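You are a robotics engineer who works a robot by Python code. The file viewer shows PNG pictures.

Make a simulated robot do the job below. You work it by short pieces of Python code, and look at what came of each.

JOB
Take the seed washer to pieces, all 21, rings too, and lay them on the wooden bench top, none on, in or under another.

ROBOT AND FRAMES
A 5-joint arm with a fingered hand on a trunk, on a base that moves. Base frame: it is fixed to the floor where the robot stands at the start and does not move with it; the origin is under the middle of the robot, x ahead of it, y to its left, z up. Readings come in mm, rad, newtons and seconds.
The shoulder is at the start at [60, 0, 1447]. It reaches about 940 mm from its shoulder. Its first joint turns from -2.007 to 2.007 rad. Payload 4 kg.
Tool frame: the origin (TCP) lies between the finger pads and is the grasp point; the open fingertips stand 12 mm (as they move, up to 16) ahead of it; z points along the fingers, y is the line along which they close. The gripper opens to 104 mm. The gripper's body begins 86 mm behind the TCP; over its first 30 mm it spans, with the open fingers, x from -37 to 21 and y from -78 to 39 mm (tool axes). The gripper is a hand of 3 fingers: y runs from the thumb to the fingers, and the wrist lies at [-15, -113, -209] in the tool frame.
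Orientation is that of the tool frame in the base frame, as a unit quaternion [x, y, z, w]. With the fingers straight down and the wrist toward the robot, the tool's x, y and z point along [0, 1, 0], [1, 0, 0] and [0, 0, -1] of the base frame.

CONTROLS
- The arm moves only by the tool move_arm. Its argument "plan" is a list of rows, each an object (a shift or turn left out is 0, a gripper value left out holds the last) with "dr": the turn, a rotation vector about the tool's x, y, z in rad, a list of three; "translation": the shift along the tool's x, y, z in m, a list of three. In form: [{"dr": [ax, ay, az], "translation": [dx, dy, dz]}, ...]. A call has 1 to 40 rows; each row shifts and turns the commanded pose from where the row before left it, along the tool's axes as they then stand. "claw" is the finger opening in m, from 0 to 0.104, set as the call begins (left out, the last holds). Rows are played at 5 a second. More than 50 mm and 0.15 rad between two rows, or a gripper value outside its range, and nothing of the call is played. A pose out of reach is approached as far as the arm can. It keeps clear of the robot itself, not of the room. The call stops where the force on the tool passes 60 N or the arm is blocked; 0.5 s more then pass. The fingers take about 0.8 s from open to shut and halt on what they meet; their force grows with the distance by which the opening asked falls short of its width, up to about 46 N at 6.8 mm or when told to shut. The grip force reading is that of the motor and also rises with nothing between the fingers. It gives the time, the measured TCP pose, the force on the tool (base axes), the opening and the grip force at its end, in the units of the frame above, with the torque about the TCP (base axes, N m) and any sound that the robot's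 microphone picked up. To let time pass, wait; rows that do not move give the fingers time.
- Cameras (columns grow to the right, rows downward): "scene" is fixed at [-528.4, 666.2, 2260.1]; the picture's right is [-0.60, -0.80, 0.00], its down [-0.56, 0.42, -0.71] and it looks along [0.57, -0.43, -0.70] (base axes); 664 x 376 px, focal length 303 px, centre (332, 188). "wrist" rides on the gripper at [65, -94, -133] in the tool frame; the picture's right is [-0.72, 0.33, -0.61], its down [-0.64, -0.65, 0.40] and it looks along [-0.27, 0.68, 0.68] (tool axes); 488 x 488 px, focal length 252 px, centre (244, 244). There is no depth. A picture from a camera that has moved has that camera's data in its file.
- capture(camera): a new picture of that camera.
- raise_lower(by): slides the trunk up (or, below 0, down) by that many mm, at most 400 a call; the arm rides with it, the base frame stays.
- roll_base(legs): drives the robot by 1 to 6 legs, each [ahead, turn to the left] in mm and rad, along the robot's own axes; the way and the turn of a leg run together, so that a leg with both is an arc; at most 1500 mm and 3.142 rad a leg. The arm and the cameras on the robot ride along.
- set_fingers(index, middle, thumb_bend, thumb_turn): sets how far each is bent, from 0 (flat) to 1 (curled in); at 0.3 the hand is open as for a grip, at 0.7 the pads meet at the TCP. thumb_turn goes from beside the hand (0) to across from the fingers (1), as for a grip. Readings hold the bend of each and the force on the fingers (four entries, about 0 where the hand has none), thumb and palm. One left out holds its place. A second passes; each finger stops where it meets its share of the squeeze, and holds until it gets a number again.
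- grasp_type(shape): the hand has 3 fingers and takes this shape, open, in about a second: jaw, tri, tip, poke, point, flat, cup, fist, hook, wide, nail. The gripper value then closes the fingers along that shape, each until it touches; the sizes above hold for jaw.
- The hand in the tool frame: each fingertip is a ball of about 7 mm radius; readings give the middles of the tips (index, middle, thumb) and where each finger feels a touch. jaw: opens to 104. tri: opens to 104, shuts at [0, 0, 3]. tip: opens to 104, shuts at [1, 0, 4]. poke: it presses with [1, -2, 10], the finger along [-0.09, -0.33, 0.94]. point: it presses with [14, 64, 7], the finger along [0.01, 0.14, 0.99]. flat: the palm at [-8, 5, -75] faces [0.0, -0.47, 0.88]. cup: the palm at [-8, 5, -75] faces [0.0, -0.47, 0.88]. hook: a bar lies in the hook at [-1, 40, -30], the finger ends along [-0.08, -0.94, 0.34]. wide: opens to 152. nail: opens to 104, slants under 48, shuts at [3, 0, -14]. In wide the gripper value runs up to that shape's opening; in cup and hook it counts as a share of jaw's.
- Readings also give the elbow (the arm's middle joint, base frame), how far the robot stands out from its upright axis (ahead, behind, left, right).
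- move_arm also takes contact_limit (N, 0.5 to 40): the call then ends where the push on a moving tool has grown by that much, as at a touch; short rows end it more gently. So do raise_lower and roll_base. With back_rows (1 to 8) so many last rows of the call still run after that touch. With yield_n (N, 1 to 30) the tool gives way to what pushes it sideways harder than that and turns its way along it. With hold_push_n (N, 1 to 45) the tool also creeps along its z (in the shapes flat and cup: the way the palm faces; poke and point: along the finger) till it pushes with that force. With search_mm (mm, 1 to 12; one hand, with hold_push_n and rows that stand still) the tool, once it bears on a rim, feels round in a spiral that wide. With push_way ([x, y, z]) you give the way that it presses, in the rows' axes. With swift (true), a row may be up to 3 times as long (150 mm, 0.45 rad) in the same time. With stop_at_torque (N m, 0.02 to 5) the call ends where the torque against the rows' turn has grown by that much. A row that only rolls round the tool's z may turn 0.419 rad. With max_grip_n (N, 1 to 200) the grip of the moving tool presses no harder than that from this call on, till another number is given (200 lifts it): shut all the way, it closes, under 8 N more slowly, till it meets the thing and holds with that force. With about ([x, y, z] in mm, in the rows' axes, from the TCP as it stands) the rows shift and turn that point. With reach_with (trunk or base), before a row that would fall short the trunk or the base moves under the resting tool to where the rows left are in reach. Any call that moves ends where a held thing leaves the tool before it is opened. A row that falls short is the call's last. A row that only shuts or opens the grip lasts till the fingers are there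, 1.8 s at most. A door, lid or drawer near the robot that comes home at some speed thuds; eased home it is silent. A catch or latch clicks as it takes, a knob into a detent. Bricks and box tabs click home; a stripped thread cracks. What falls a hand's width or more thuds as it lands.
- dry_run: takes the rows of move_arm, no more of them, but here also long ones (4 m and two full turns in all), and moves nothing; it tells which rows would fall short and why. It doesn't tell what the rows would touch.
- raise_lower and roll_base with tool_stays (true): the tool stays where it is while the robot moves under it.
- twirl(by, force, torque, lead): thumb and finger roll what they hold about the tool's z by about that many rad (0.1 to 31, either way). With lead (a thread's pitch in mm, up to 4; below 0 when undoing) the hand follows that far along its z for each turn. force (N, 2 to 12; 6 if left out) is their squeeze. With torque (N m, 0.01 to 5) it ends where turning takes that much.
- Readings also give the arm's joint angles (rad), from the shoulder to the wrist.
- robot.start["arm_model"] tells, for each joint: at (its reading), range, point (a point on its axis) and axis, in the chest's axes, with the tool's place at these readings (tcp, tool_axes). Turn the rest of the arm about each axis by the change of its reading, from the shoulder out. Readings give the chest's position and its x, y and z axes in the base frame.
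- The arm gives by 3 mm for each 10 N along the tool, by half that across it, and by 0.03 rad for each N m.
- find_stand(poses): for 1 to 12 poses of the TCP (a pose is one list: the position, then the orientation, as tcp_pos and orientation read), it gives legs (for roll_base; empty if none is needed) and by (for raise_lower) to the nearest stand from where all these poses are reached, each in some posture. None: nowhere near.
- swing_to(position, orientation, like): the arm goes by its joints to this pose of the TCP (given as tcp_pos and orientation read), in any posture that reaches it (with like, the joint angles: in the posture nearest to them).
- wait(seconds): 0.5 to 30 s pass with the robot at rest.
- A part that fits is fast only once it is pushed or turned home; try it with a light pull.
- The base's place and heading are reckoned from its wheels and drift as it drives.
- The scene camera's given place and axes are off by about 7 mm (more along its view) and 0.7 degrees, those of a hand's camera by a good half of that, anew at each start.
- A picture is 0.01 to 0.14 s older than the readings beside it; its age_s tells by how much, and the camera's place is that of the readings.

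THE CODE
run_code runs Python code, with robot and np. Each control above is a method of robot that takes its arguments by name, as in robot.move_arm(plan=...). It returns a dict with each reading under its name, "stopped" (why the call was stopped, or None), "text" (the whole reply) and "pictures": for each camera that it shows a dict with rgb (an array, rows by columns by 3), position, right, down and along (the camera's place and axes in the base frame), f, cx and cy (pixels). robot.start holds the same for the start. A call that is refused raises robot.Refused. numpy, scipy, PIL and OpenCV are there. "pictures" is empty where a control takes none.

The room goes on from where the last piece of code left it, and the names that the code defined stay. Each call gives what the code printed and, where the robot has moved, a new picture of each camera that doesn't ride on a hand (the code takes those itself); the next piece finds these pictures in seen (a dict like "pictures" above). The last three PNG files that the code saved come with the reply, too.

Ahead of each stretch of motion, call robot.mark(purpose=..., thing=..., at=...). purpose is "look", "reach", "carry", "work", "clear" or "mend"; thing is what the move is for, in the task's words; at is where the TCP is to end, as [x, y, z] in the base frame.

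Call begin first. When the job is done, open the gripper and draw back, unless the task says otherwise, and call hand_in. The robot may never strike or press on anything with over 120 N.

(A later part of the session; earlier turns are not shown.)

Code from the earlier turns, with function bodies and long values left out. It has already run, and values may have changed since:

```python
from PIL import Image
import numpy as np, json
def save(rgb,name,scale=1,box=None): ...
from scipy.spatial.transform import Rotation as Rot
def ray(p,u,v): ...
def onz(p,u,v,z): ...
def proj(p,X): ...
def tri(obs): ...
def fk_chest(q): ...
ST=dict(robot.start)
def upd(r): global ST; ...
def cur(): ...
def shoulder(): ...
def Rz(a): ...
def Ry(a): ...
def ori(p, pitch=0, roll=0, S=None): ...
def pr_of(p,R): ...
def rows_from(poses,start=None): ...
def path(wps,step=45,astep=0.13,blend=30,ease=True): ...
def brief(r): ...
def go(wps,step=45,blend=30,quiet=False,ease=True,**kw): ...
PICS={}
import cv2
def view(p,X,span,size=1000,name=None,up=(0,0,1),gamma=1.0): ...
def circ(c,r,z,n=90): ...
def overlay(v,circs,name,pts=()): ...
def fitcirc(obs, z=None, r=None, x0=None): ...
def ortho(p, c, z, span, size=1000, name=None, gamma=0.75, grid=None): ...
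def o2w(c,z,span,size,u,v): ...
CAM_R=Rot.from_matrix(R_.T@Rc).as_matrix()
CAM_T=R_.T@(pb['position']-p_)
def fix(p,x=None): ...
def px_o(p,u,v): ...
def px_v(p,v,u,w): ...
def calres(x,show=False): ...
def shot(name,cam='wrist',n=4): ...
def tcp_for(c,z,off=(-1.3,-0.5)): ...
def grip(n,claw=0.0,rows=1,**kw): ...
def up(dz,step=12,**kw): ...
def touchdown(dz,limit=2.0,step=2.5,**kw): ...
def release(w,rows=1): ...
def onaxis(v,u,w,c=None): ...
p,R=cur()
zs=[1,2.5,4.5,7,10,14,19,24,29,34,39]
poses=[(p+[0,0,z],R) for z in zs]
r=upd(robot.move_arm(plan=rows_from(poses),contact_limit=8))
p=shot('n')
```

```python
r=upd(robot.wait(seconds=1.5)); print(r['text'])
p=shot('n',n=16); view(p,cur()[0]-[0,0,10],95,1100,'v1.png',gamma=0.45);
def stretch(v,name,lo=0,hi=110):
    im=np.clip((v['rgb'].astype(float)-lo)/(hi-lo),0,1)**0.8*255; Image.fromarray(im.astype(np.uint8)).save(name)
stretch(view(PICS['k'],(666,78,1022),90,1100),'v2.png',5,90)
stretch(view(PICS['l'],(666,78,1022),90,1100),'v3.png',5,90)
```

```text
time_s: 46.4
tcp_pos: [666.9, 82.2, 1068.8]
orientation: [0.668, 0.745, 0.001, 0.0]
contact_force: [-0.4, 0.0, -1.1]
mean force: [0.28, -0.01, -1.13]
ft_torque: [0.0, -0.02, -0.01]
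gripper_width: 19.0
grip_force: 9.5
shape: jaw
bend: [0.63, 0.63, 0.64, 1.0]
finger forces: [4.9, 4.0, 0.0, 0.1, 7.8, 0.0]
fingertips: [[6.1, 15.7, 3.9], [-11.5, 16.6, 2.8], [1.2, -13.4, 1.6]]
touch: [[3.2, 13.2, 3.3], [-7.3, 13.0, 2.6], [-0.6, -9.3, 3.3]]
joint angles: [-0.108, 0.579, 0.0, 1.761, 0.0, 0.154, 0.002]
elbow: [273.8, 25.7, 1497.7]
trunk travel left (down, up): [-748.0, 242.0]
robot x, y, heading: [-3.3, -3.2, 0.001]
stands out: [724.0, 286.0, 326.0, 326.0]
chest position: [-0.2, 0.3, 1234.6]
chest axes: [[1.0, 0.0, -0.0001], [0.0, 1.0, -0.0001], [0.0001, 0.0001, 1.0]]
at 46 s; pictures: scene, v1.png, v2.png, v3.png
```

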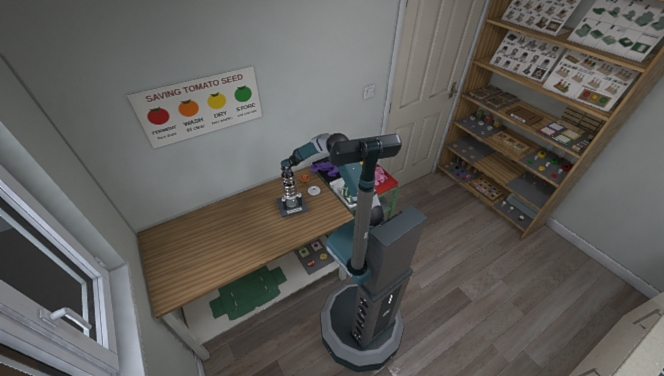

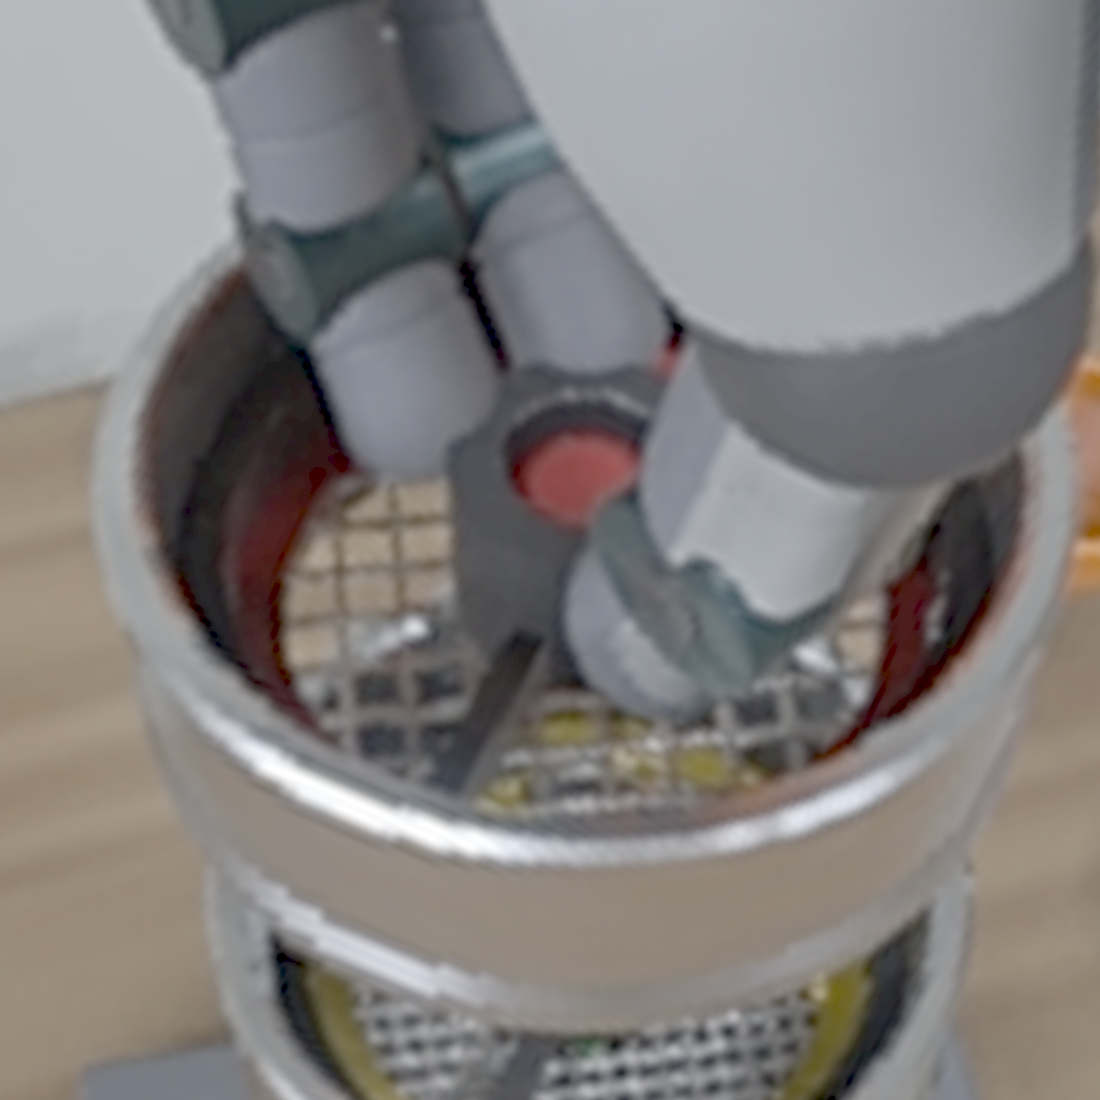

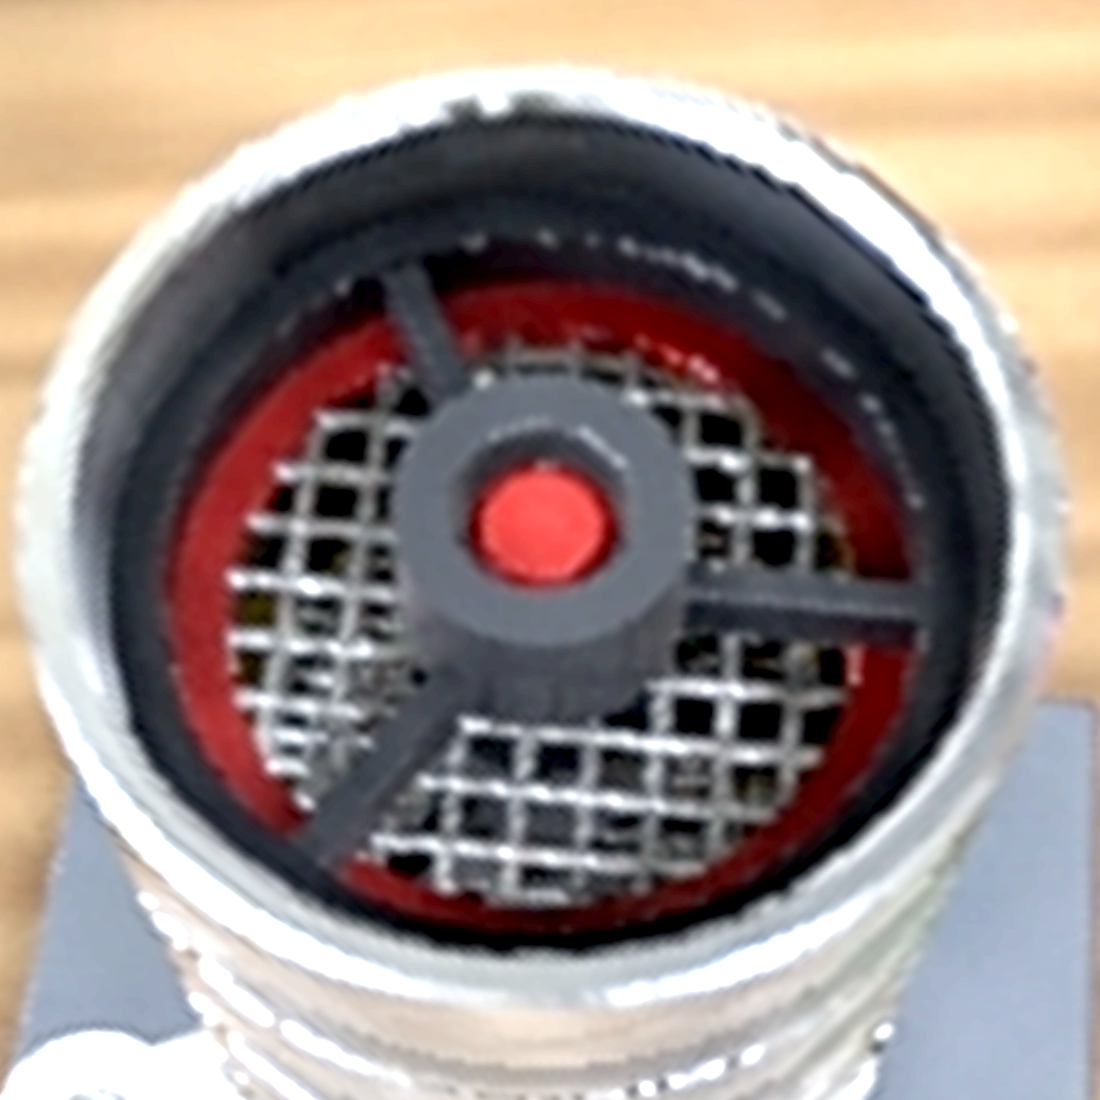

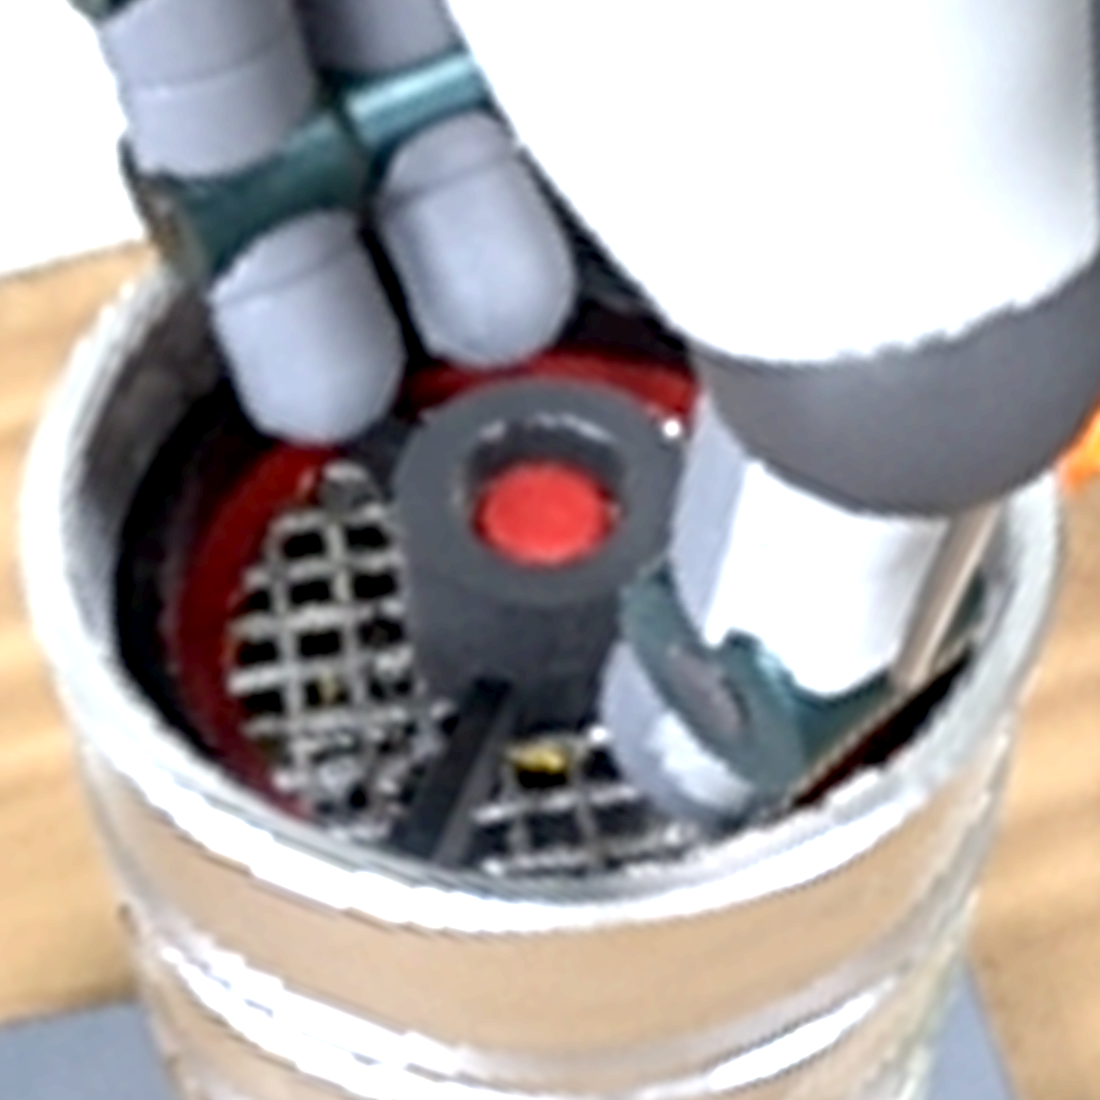

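```python
def crop(p,box=(165,235,295,365),k=6,g=0.55):
    im=Image.fromarray(p['rgb']).crop(box); im=im.resize((im.width*k,im.height*k),Image.BICUBIC)
    return (255*(np.array(im)/255.)**g).astype(np.uint8)
A=crop(PICS['m']);B=crop(PICS['n'])
Image.fromarray(np.hstack([A,B])).save('v1.png')
C=np.stack([A.mean(2),B.mean(2),B.mean(2)],-1).astype(np.uint8); Image.fromarray(C).save('v2.png')
```

```text
at 46 s; pictures: v1.png, v2.png
```

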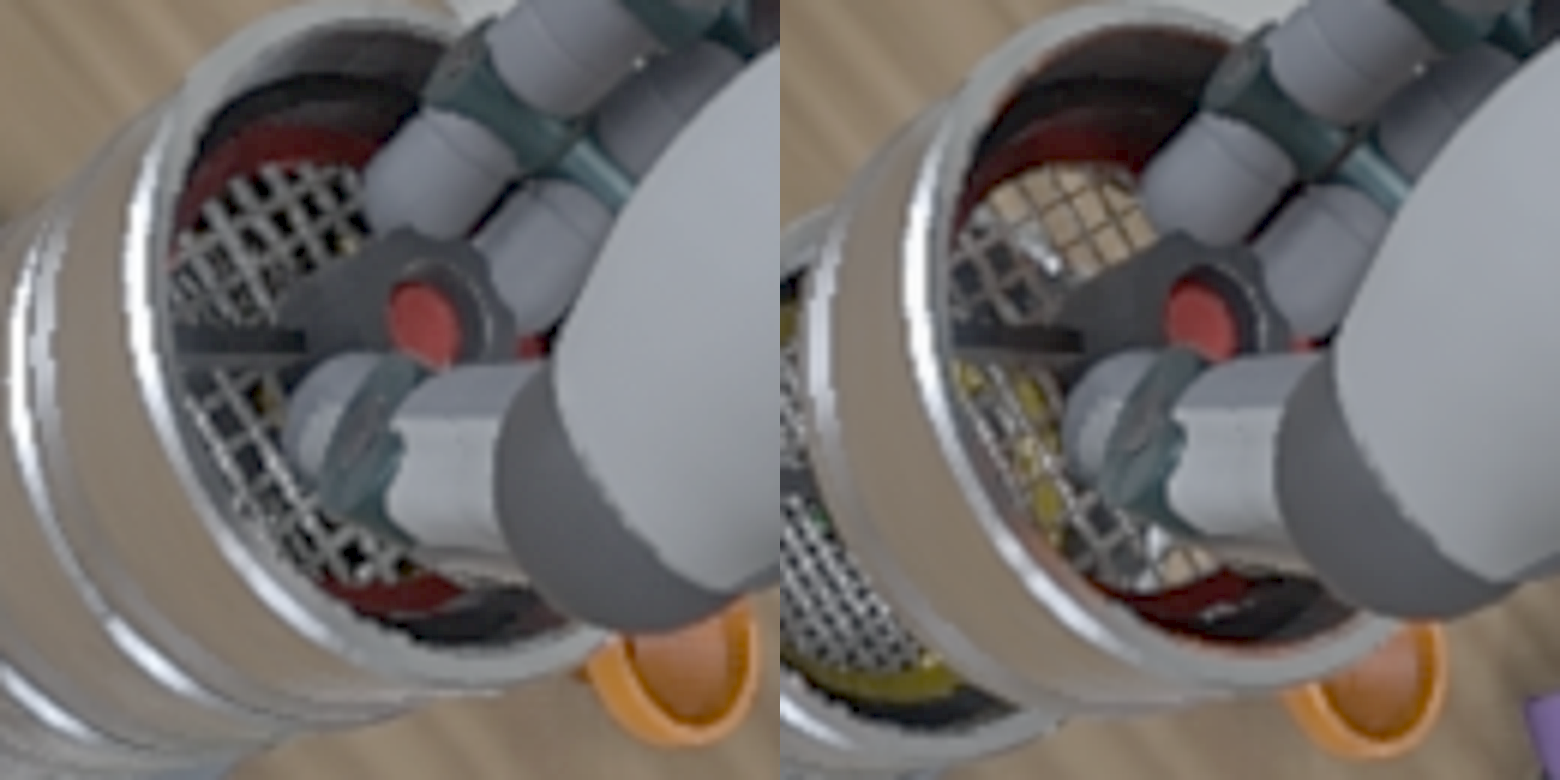

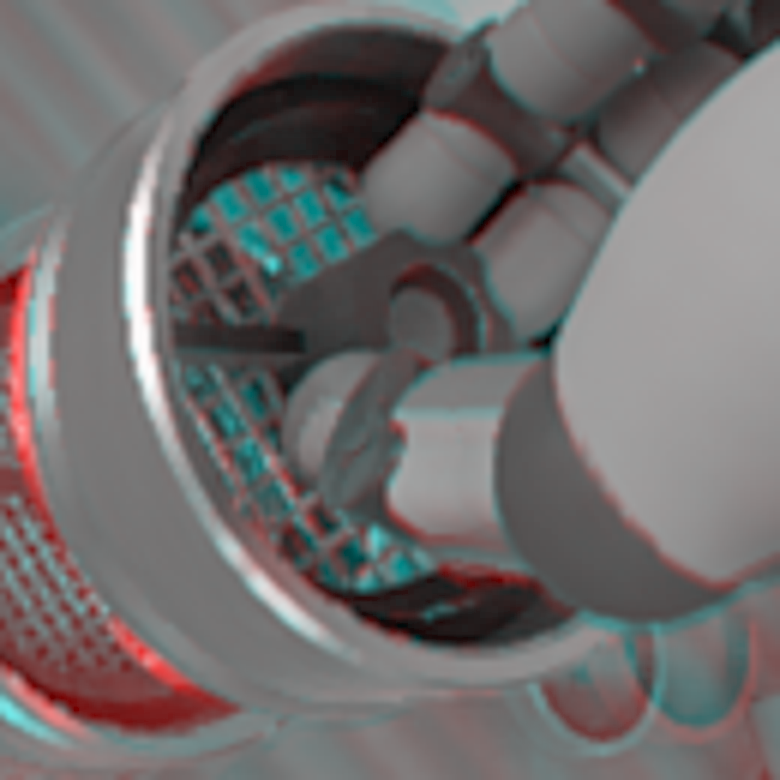

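```python
robot.mark(purpose='carry',thing='top sieve',at=[480,-5,830])
r=go([(560,25,1069),(490,-2,1000),(480,-5,930),(480,-5,848)],blend=60,step=32)
p=shot('o'); view(p,cur()[0]-[0,0,10],130,900,'v1.png',gamma=0.6);
r=touchdown(30)
p=shot('p'); view(p,cur()[0]-[0,0,10],130,900,'v2.png',gamma=0.6);
```

```text
{'time_s': 49.3, 'stopped': None, 'tcp_pos': [477.8, -6.5, 849.6], 'contact_force': [0.1, 0.0, -1.0], 'ft_torque': [0.03, 0.01, 0.02], 'gripper_width': 19.0, 'grip_force': 9.9, 'finger forces': [4.7, 4.8, 0.1, 0.1, 7.7, 0.0]}
{'time_s': 51.6, 'stopped': "stopped in row 9: the force on the tool changed by as much as was asked; the commanded pose now lies on the row's line, as far along as the tool got", 'tcp_pos': [479.0, -4.7, 831.0], 'contact_force': [-0.1, -1.3, -1.0], 'ft_torque': [0.01, -0.01, -0.03], 'gripper_width': 18.7, 'grip_force': 9.8, 'finger forces': [5.2, 4.6, 0.0, 0.0, 8.0, 0.0]}
at 52 s; pictures: scene, v1.png, v2.png
```

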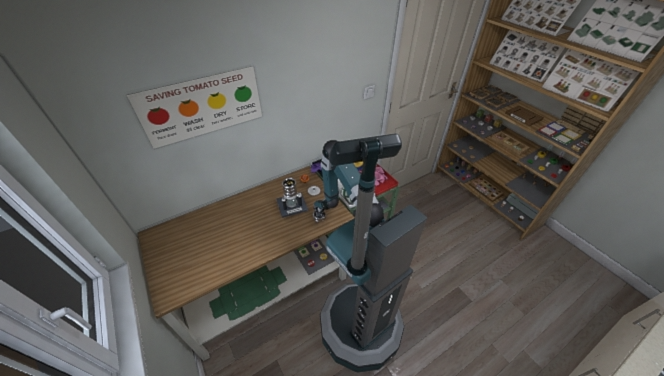

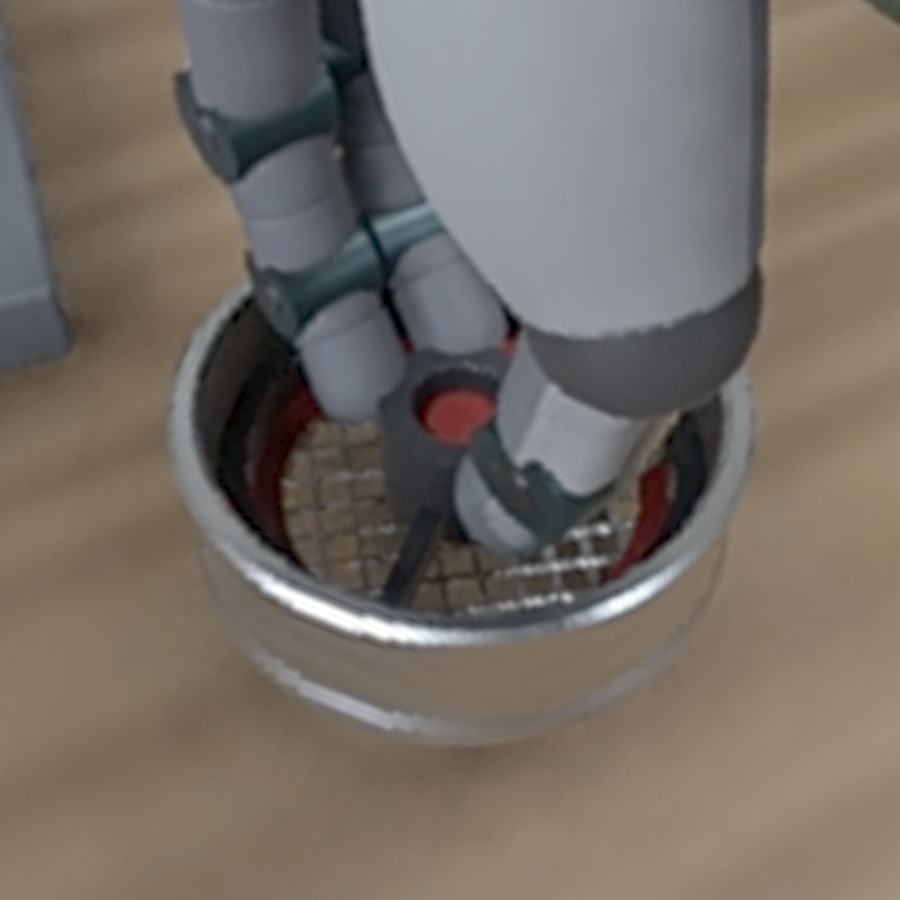

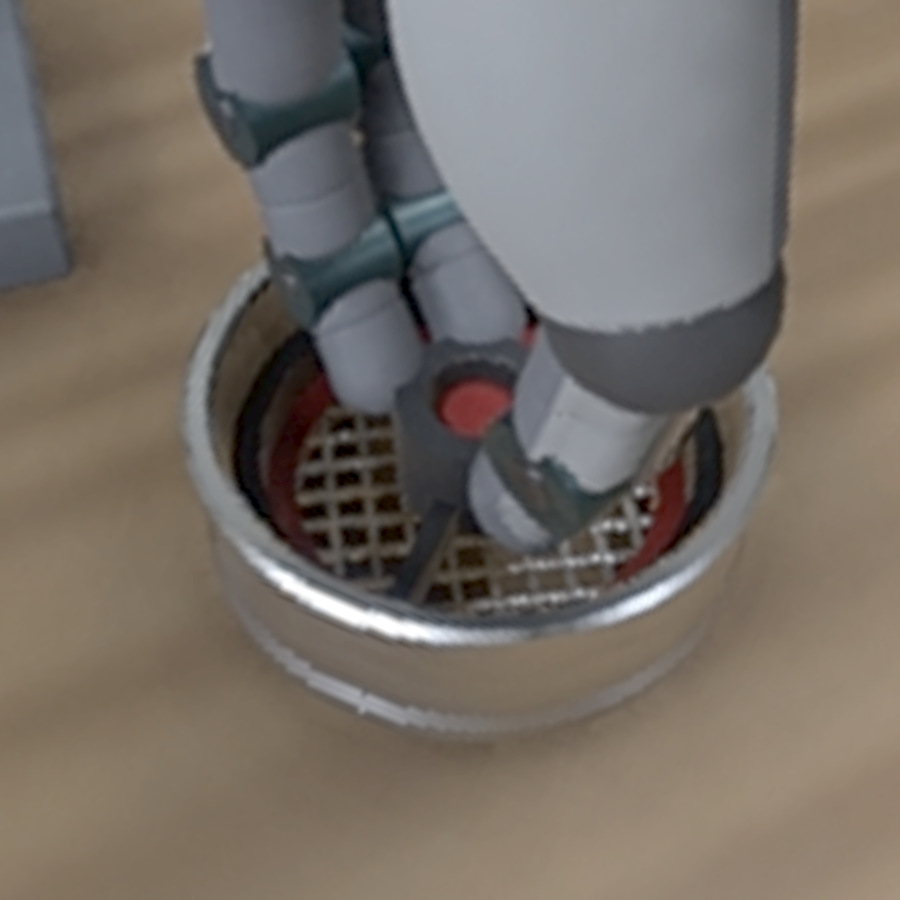

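```python
def toolview(p,x,yr=(-70,70),zr=(-70,35),k=8,name=None,marks=(),g=0.6):
    raw=p.get('raw',p); Rc=Rot.from_matrix(np.stack([raw['right'],raw['down'],raw['along']],1)).as_matrix(); Rt=Rc@CAM_R.T; P=raw['position']-Rt@CAM_T
    y,z=np.meshgrid(np.arange(yr[1],yr[0],-1/k),np.arange(zr[0],zr[1],1/k))
    X=P+np.stack([np.full(y.shape,float(x)),y,z],-1)@Rt.T
    uv=proj(p,X)-0.5
    im=cv2.remap(p['rgb'],uv[...,0].astype(np.float32),uv[...,1].astype(np.float32),cv2.INTER_CUBIC); im=(255*(im/255.)**g).astype(np.uint8)
    for yy in range(yr[0],yr[1],10):
        for zz in range(zr[0],zr[1],10): cv2.drawMarker(im,(int((yr[1]-yy)*k),int((zz-zr[0])*k)),(0,255,255) if yy and zz else (255,255,0),cv2.MARKER_CROSS,7,1)
    for yy,zz,rr in marks: cv2.circle(im,(int((yr[1]-yy)*k),int((zz-zr[0])*k)),int(rr*k),(0,255,0),1)
    if name: Image.fromarray(im).save(name)
    return im
toolview(PICS['p'],0,name='v1.png',marks=[(-13.4,1.6,1),(-33.3,-3,1)]);toolview(PICS['p'],7,name='v2.png',marks=[(16.5,3,1),(37.5,-3,1)]);
print(ST['fingertips'],ST['touch'])
```

```text
[[6.1, 15.7, 3.9], [-11.5, 16.6, 2.8], [0.4, -13.8, 2.0]] [[2.9, 12.7, 3.8], [-7.8, 13.0, 3.2], [0.1, -9.1, 1.4]]
at 52 s; pictures: v1.png, v2.png
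```

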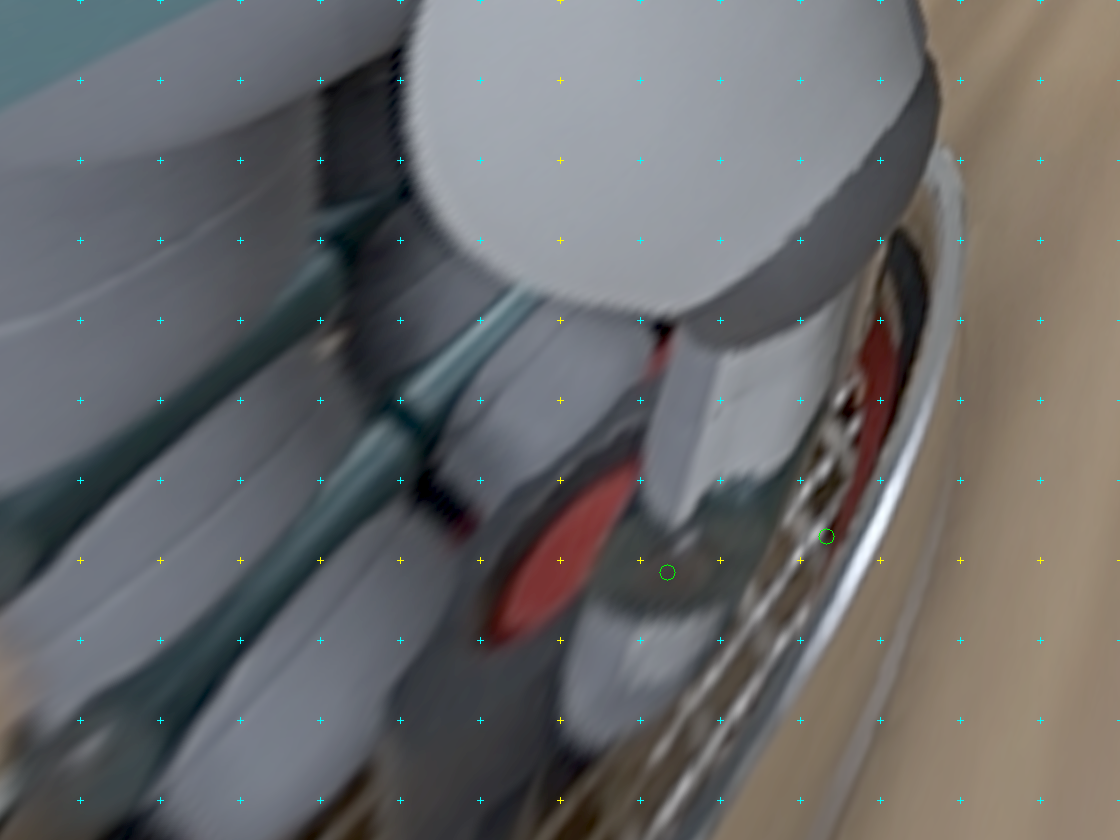

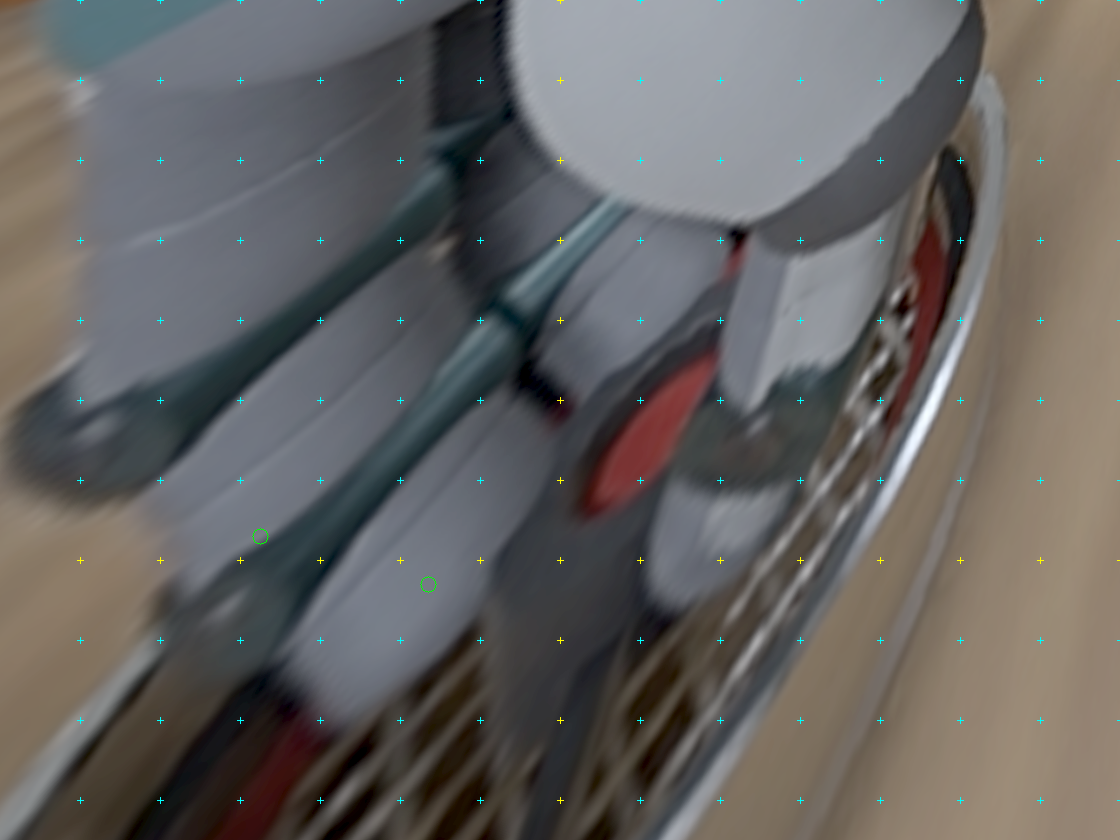

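```python
p,R=cur(); HUB=p+R@np.array([-2.3,2.4,3.0]); print(HUB)
def pose_for(G,loc,pitch=0,roll=0):
    p=np.array(G,float)
    for i in range(4): R=ori(p,pitch,roll); p=np.array(G,float)-R@np.array(loc,float)
    return p,ori(p,pitch,roll)
robot.mark(purpose='mend',thing='ring of the top sieve',at=HUB.tolist())
loc=(-2.3,1.0,3.0)
poses=[pose_for(HUB+[0,0,dz],loc,pt) for dz,pt in [(0.5,0),(2,0.02),(2.5,0.06),(1.5,0.10),(0,0.12),(-1.2,0.12)]]
r=upd(robot.move_arm(plan=rows_from(poses),claw=0.026)); brief(r); print(r['fingertips'],r.get('touch'))
p=shot('q'); view(p,HUB-[0,0,7],130,900,'v1.png',gamma=0.6);
```

```text
[481.3  -7.1 828. ]
{'time_s': 53.2, 'stopped': None, 'tcp_pos': [480.2, -5.3, 830.5], 'contact_force': [0.3, -0.2, -0.1], 'ft_torque': [0.03, 0.0, 0.01], 'gripper_width': 25.4, 'grip_force': 0.1, 'finger forces': [0.0, 0.0, 0.0, 0.1, 0.1, 0.0]}
[[6.0, 19.8, 4.1], [-12.2, 19.5, 3.3], [0.0, -20.5, 2.5]] None
at 53 s; pictures: scene, v1.png
```

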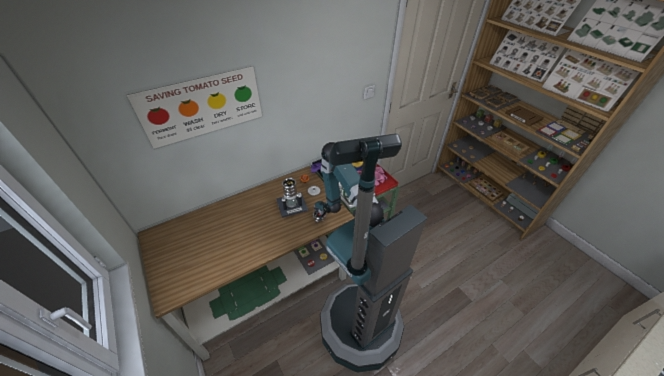

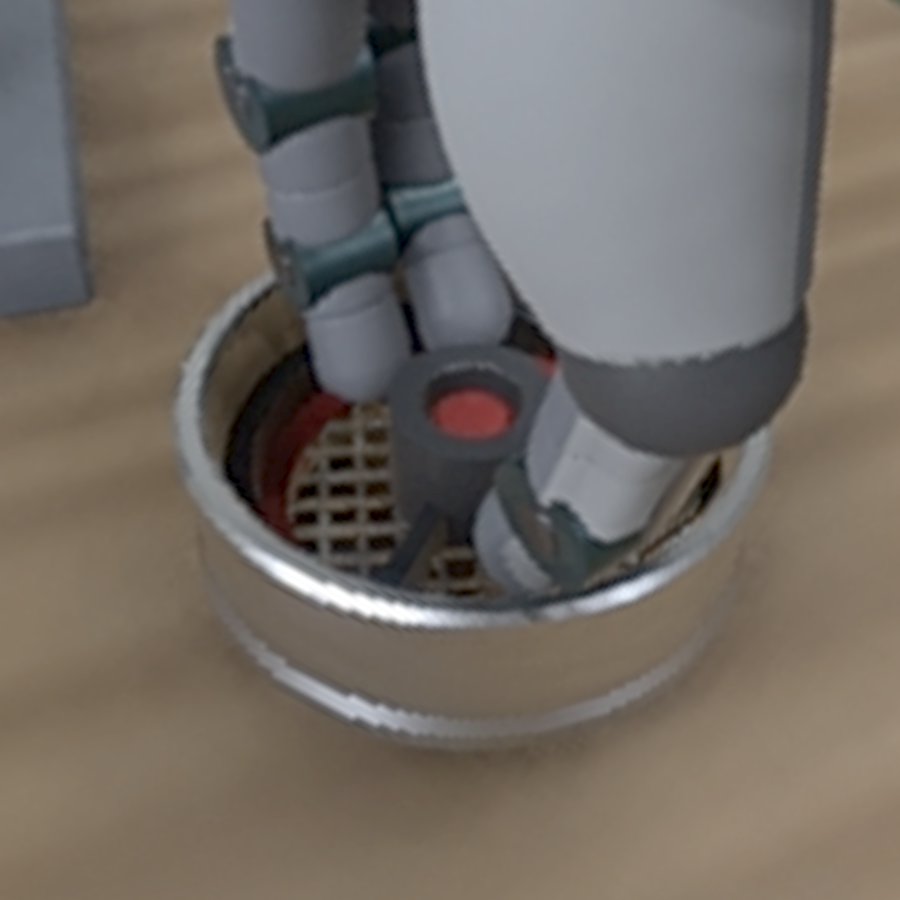

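```python
p,R=cur()
r=upd(robot.move_arm(plan=rows_from([(p+[0,0,-0.6],R),(p+[0,0,-1.2],R),(p+[0,0,-1.2],R),(p+[0,0,-1.2],R)]),claw=0.0,max_grip_n=8)); brief(r); print(r['fingertips'],r.get('touch'))
if r['grip_force']<6: r=upd(robot.wait(seconds=0.5)); brief(r); print(r['fingertips'],r.get('touch'))
robot.mark(purpose='carry',thing='ring of the top sieve',at=[480,-5,870])
p,R=cur()
r=upd(robot.move_arm(plan=rows_from([(p+[0,0,z],R) for z in (1.5,4,7,10)]))); brief(r); print(r['fingertips'],r.get('touch'))
p=shot('r'); view(p,HUB-[0,0,7],130,900,'v1.png',gamma=0.6);
```

```text
{'time_s': 54.7, 'stopped': None, 'tcp_pos': [480.0, -5.2, 830.1], 'contact_force': [-0.6, 0.1, 1.7], 'ft_torque': [0.02, 0.01, -0.01], 'gripper_width': 17.0, 'grip_force': 6.6, 'finger forces': [2.8, 1.2, 0.0, 0.0, 4.9, 0.0]}
[[6.8, 13.3, 3.6], [-11.0, 16.3, 3.1], [0.4, -17.3, 3.7]] [[2.7, 9.4, 4.6], [-7.9, 10.8, 3.2], [-0.3, -10.9, 3.0]]
{'time_s': 56.0, 'stopped': None, 'tcp_pos': [480.0, -6.0, 839.4], 'contact_force': [0.1, 0.0, -0.2], 'ft_torque': [0.01, 0.0, -0.02], 'gripper_width': 18.2, 'grip_force': 8.2, 'finger forces': [3.7, 2.7, 0.1, 0.0, 6.3, 0.1]}
[[6.8, 13.3, 3.6], [-11.0, 16.3, 3.1], [0.4, -17.3, 3.7]] [[2.7, 9.2, 3.0], [-7.8, 11.7, 3.6], [-0.3, -11.0, 2.8]]
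at 56 s; pictures: scene, v1.png
```

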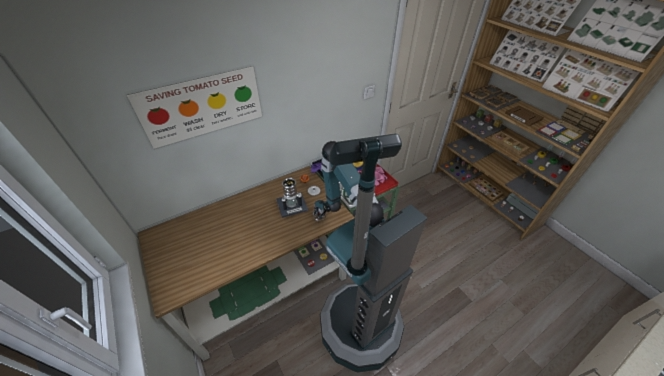

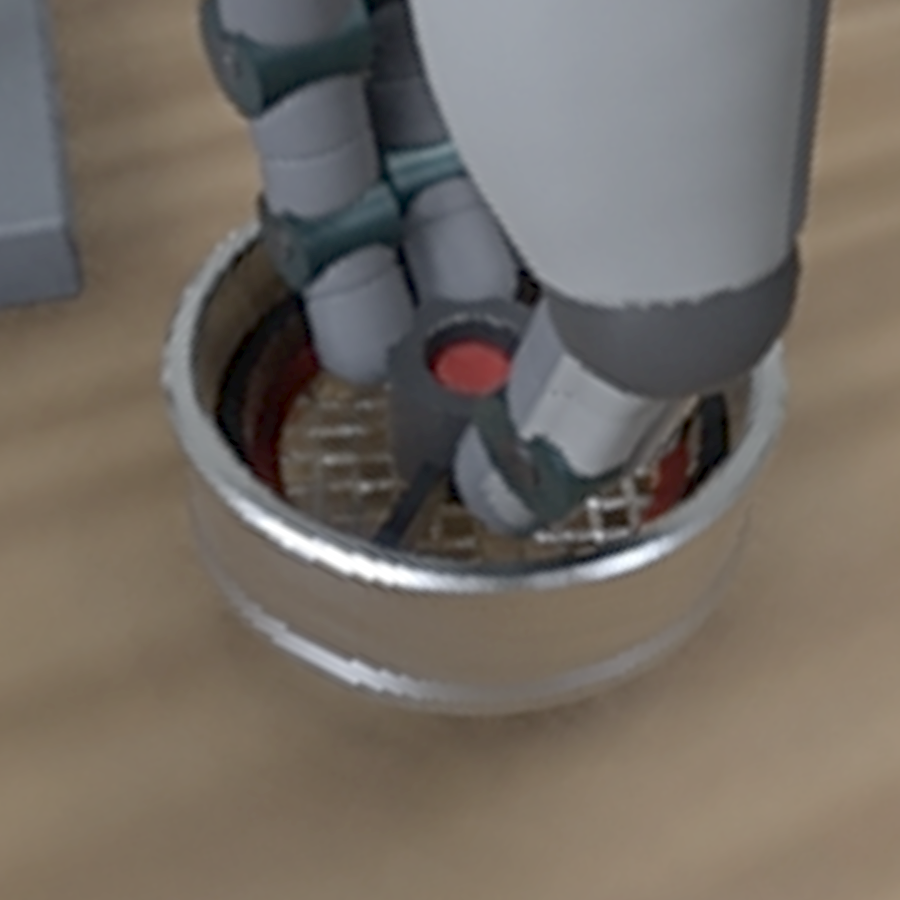

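```python
pj=PICS['j']; vj=view(pj,np.array([689.1,-107.7,822.8]),170,800)
vk2=view(PICS['k'],(688,-109,812),130,900,'v1.png',gamma=0.8)
for z in (806,808,810):
    print(fitcirc([(vj,[(229,455),(601,457),(415,606),(290,567),(540,567),(280,358)])],z=z))
for z in (822,824,826):
    print(fitcirc([(vj,[(343,392),(408,339),(408,443),(362,427),(365,352)])],z=z))
print(ST['text'])
```

```text
(array([ 689. , -112.2,   42.2,  806. ]), array([-0.2, -0.2,  0. , -0.1,  0.3,  0.3]))
(array([ 687.9, -111.1,   41.6,  808. ]), array([-0.2, -0.2,  0. , -0.1,  0.3,  0.3]))
(array([ 686.8, -110. ,   41. ,  810. ]), array([-0.1, -0.2,  0. , -0.1,  0.3,  0.3]))
(array([ 690.2, -112.4,   15. ,  822. ]), array([ 0.1,  0. ,  0. , -0. , -0.1]))
(array([ 689. , -111.2,   14.8,  824. ]), array([ 0.1,  0. ,  0. , -0. , -0.1]))
(array([ 687.7, -109.9,   14.6,  826. ]), array([ 0.1,  0. ,  0. , -0. , -0.1]))
time_s: 56.0
tcp_pos: [480.0, -6.0, 839.4]
orientation: [0.724, 0.687, 0.044, 0.045]
contact_force: [0.1, 0.0, -0.2]
ft_torque: [0.01, 0.0, -0.02]
gripper_width: 18.2
grip_force: 8.2
shape: jaw
bend: [0.66, 0.64, 0.63, 1.0]
finger forces: [3.7, 2.7, 0.1, 0.0, 6.3, 0.1]
fingertips: [[6.8, 13.3, 3.6], [-11.0, 16.3, 3.1], [0.4, -17.3, 3.7]]
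touch: [[2.7, 9.2, 3.0], [-7.8, 11.7, 3.6], [-0.3, -11.0, 2.8]]
joint angles: [0.051, 0.993, 0.0, 2.321, 0.0, -0.944, 0.002]
elbow: [362.4, -14.8, 1391.5]
joints allow a turn about the tool's z of: [0.0, 0.0]
trunk travel left (down, up): [-748.0, 242.0]
robot x, y, heading: [-3.3, -3.2, 0.001]
stands out: [531.0, 286.0, 326.0, 326.0]
chest position: [-0.2, 0.3, 1234.6]
chest axes: [[1.0, 0.0, -0.0001], [0.0, 1.0, -0.0001], [0.0001, 0.0001, 1.0]]
at 56 s; pictures: v1.png
```

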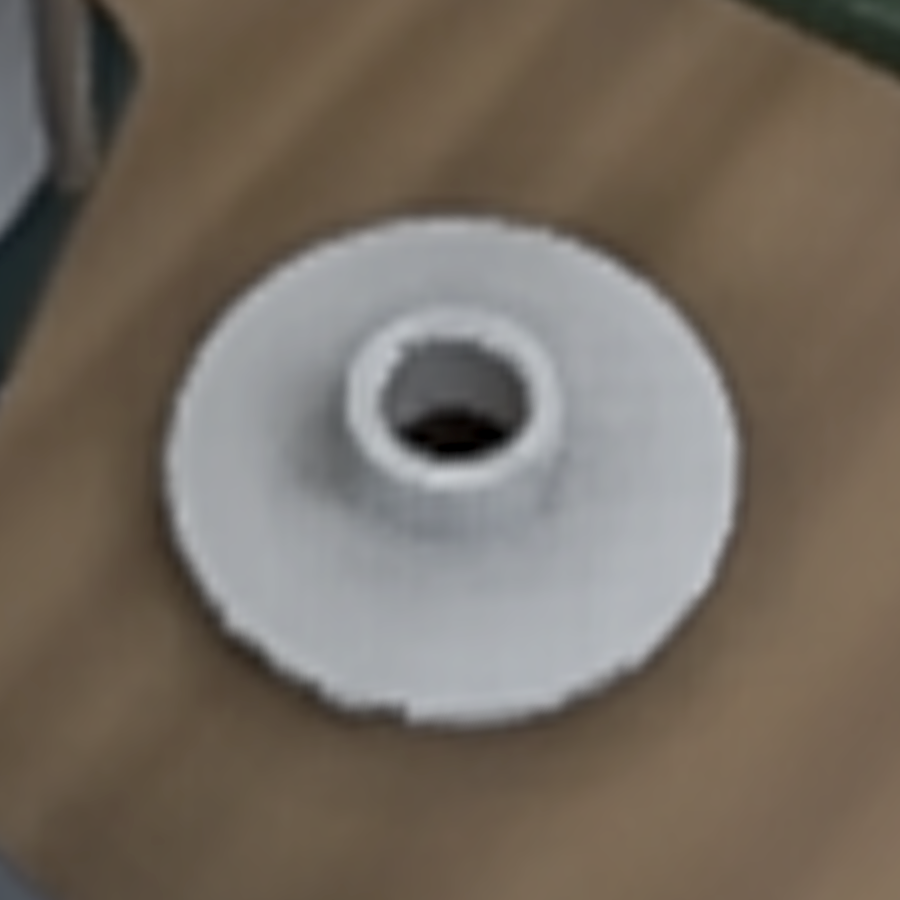

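```python
LID=np.array([687.8,-110.3])
loc=(-2.3,-0.3,3.0)
def wp(G,loc,pitch=0): return np.r_[pose_for(G,loc,pitch)[0],pitch,0]
robot.mark(purpose='carry',thing='top sieve onto the lid neck',at=[688,-110,848])
p,R=cur()
r=go([np.r_[p+[10,-5,40],0.12,0],wp(np.r_[LID,880],loc,0.12),wp(np.r_[LID,862],loc,0.12)],blend=35,step=30)
p,R=cur(); print(p+R@np.array(loc))
tgt=wp(np.r_[LID,0],loc,0.12)
poses=[(np.r_[p[:2]+(tgt[:2]-p[:2])*min(1,i/3),p[2]-2.5*i],R) for i in range(1,13)]
r=upd(robot.move_arm(plan=rows_from(poses),contact_limit=2)); brief(r)
p,R=cur(); print(p+R@np.array(loc))
p=shot('r'); view(p,np.r_[LID,835],130,900,'v1.png',gamma=0.6);
```

```text
{'time_s': 58.7, 'stopped': None, 'tcp_pos': [687.5, -108.4, 867.1], 'contact_force': [0.2, 0.1, -0.9], 'ft_torque': [0.01, 0.02, 0.01], 'gripper_width': 17.7, 'grip_force': 7.8, 'finger forces': [4.2, 2.4, 0.0, 0.1, 6.1, 0.0]}
[ 687.1 -110.7  864.1]
{'time_s': 61.0, 'stopped': "stopped in row 9: the force on the tool changed by as much as was asked; the commanded pose now lies on the row's line, as far along as the tool got", 'tcp_pos': [689.9, -107.2, 847.3], 'contact_force': [0.2, 0.0, -1.2], 'ft_torque': [0.0, -0.02, -0.02], 'gripper_width': 18.8, 'grip_force': 8.3, 'finger forces': [4.5, 3.0, 0.0, 0.1, 6.7, 0.0]}
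[ 689.5 -109.5  844.3]
at 61 s; pictures: scene, v1.png
```

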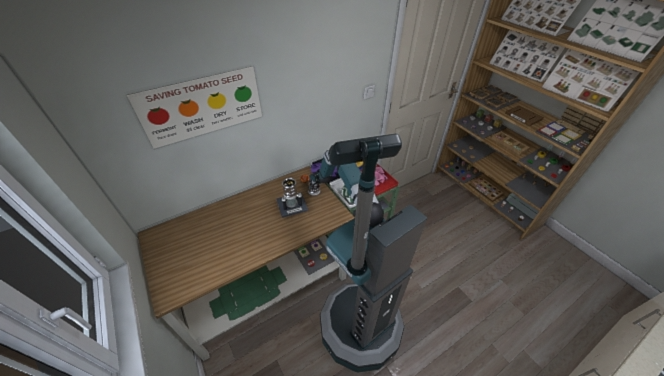

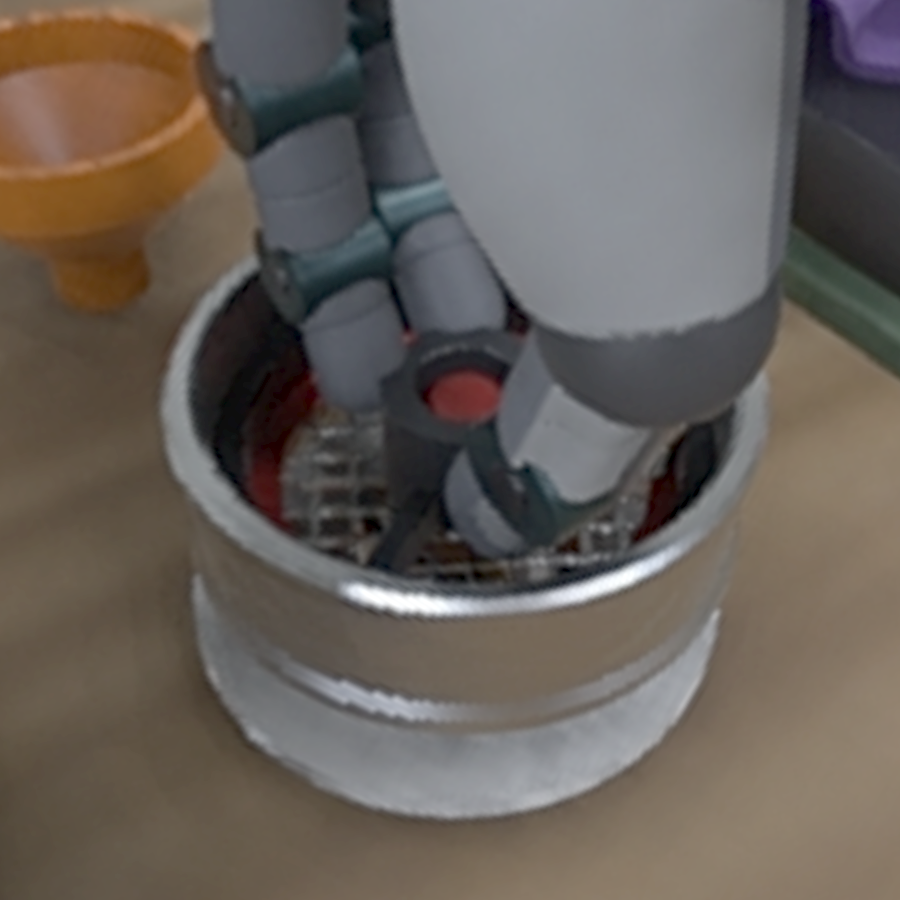

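```python
p,R=cur()
robot.mark(purpose='reach',thing='frame of the top sieve',at=[689,-108,838])
r=upd(robot.move_arm(plan=rows_from([(p,R),(p+[0,0,1.5],R),(p+[0,0,8],R),(p+[0,0,19],R)]),claw=0.026)); brief(r)
p=shot('r2'); v=view(p,np.r_[LID,835],130,900,'v1.png',gamma=0.6);
```

```text
{'time_s': 62.6, 'stopped': None, 'tcp_pos': [687.3, -107.4, 866.2], 'contact_force': [-0.1, 0.1, -1.1], 'ft_torque': [-0.03, 0.01, -0.01], 'gripper_width': 24.4, 'grip_force': 0.1, 'finger forces': [0.1, 0.0, 0.0, 0.0, 0.0, 0.1]}
at 63 s; pictures: scene, v1.png
```

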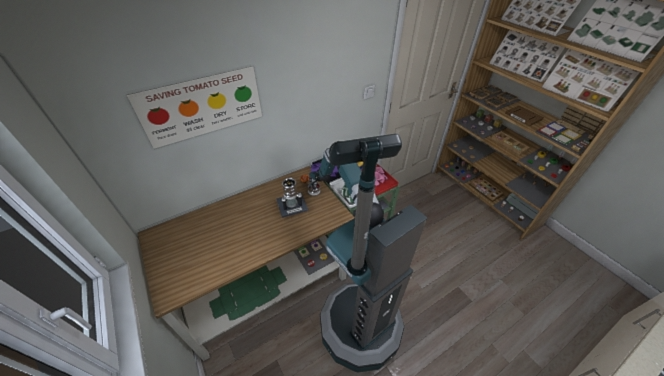

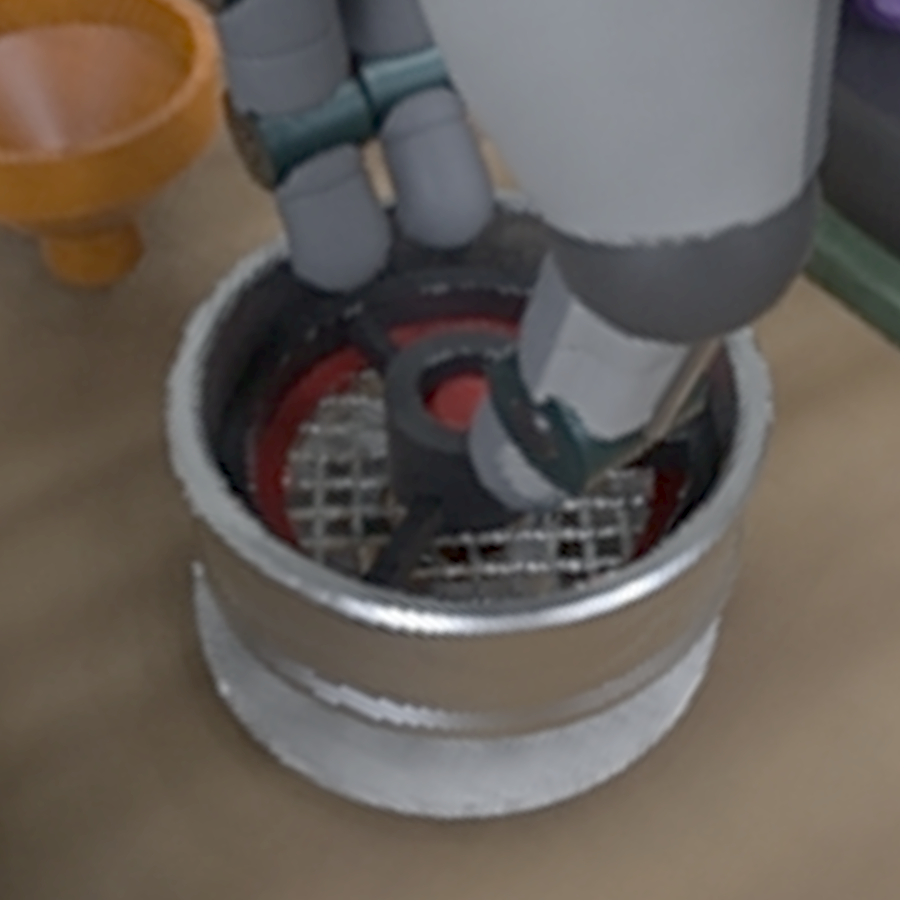

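```python
print(fitcirc([(v,[(165,410),(773,405),(468,636),(260,562),(680,562),(240,260)])],z=848.5))
C=np.array([688.6,-110.6])
t=tcp_for(C,868); 
p,R=cur()
poses=[(p+(t-p)*f,ori(p+(t-p)*f,0.12*(1-f))) for f in (0.25,0.5,0.75,1)]
t2=tcp_for(C,840)
poses+=[(t+(t2-t)*f,ori(t)) for f in (0.05,0.3,0.65,0.9,1)]
r=upd(robot.move_arm(plan=rows_from(poses),claw=0.093,contact_limit=5)); brief(r); print(r['fingertips'],r.get('touch'))
if not r['stopped']:
    r=grip(20,rows=3); print(r.get('touch'))
p=shot('r3'); v=view(p,np.r_[LID,835],150,900,'v1.png',gamma=0.6);
```

```text
(array([ 687.4, -113.3,   41.4,  848.5]), array([-0. , -0.2, -1. ,  0.6,  0.6, -0.1]))
{'time_s': 65.3, 'stopped': None, 'tcp_pos': [689.4, -109.1, 840.5], 'contact_force': [0.4, -0.2, 1.0], 'ft_torque': [0.01, 0.0, -0.01], 'gripper_width': 93.1, 'grip_force': 0.1, 'finger forces': [0.0, 0.1, 0.0, 0.0, 0.0, 0.0]}
[[6.4, 52.9, 4.2], [-11.4, 52.6, 3.3], [-0.3, -54.4, 2.4]] None
{'time_s': 70.9, 'stopped': None, 'tcp_pos': [689.5, -109.0, 840.0], 'contact_force': [-0.5, -0.1, -0.4], 'ft_torque': [0.01, 0.01, 0.02], 'gripper_width': 45.8, 'grip_force': 19.3, 'finger forces': [13.6, 8.3, 0.0, 0.0, 18.5, 0.1]}
[[6.1, 27.9, 3.7], [-10.6, 29.0, 4.0], [0.7, -34.3, 3.0]]
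[[5.5, 24.5, 2.3], [-9.4, 24.6, 2.6], [-0.3, -30.6, -1.5]]
at 73 s; pictures: scene, v1.png
```

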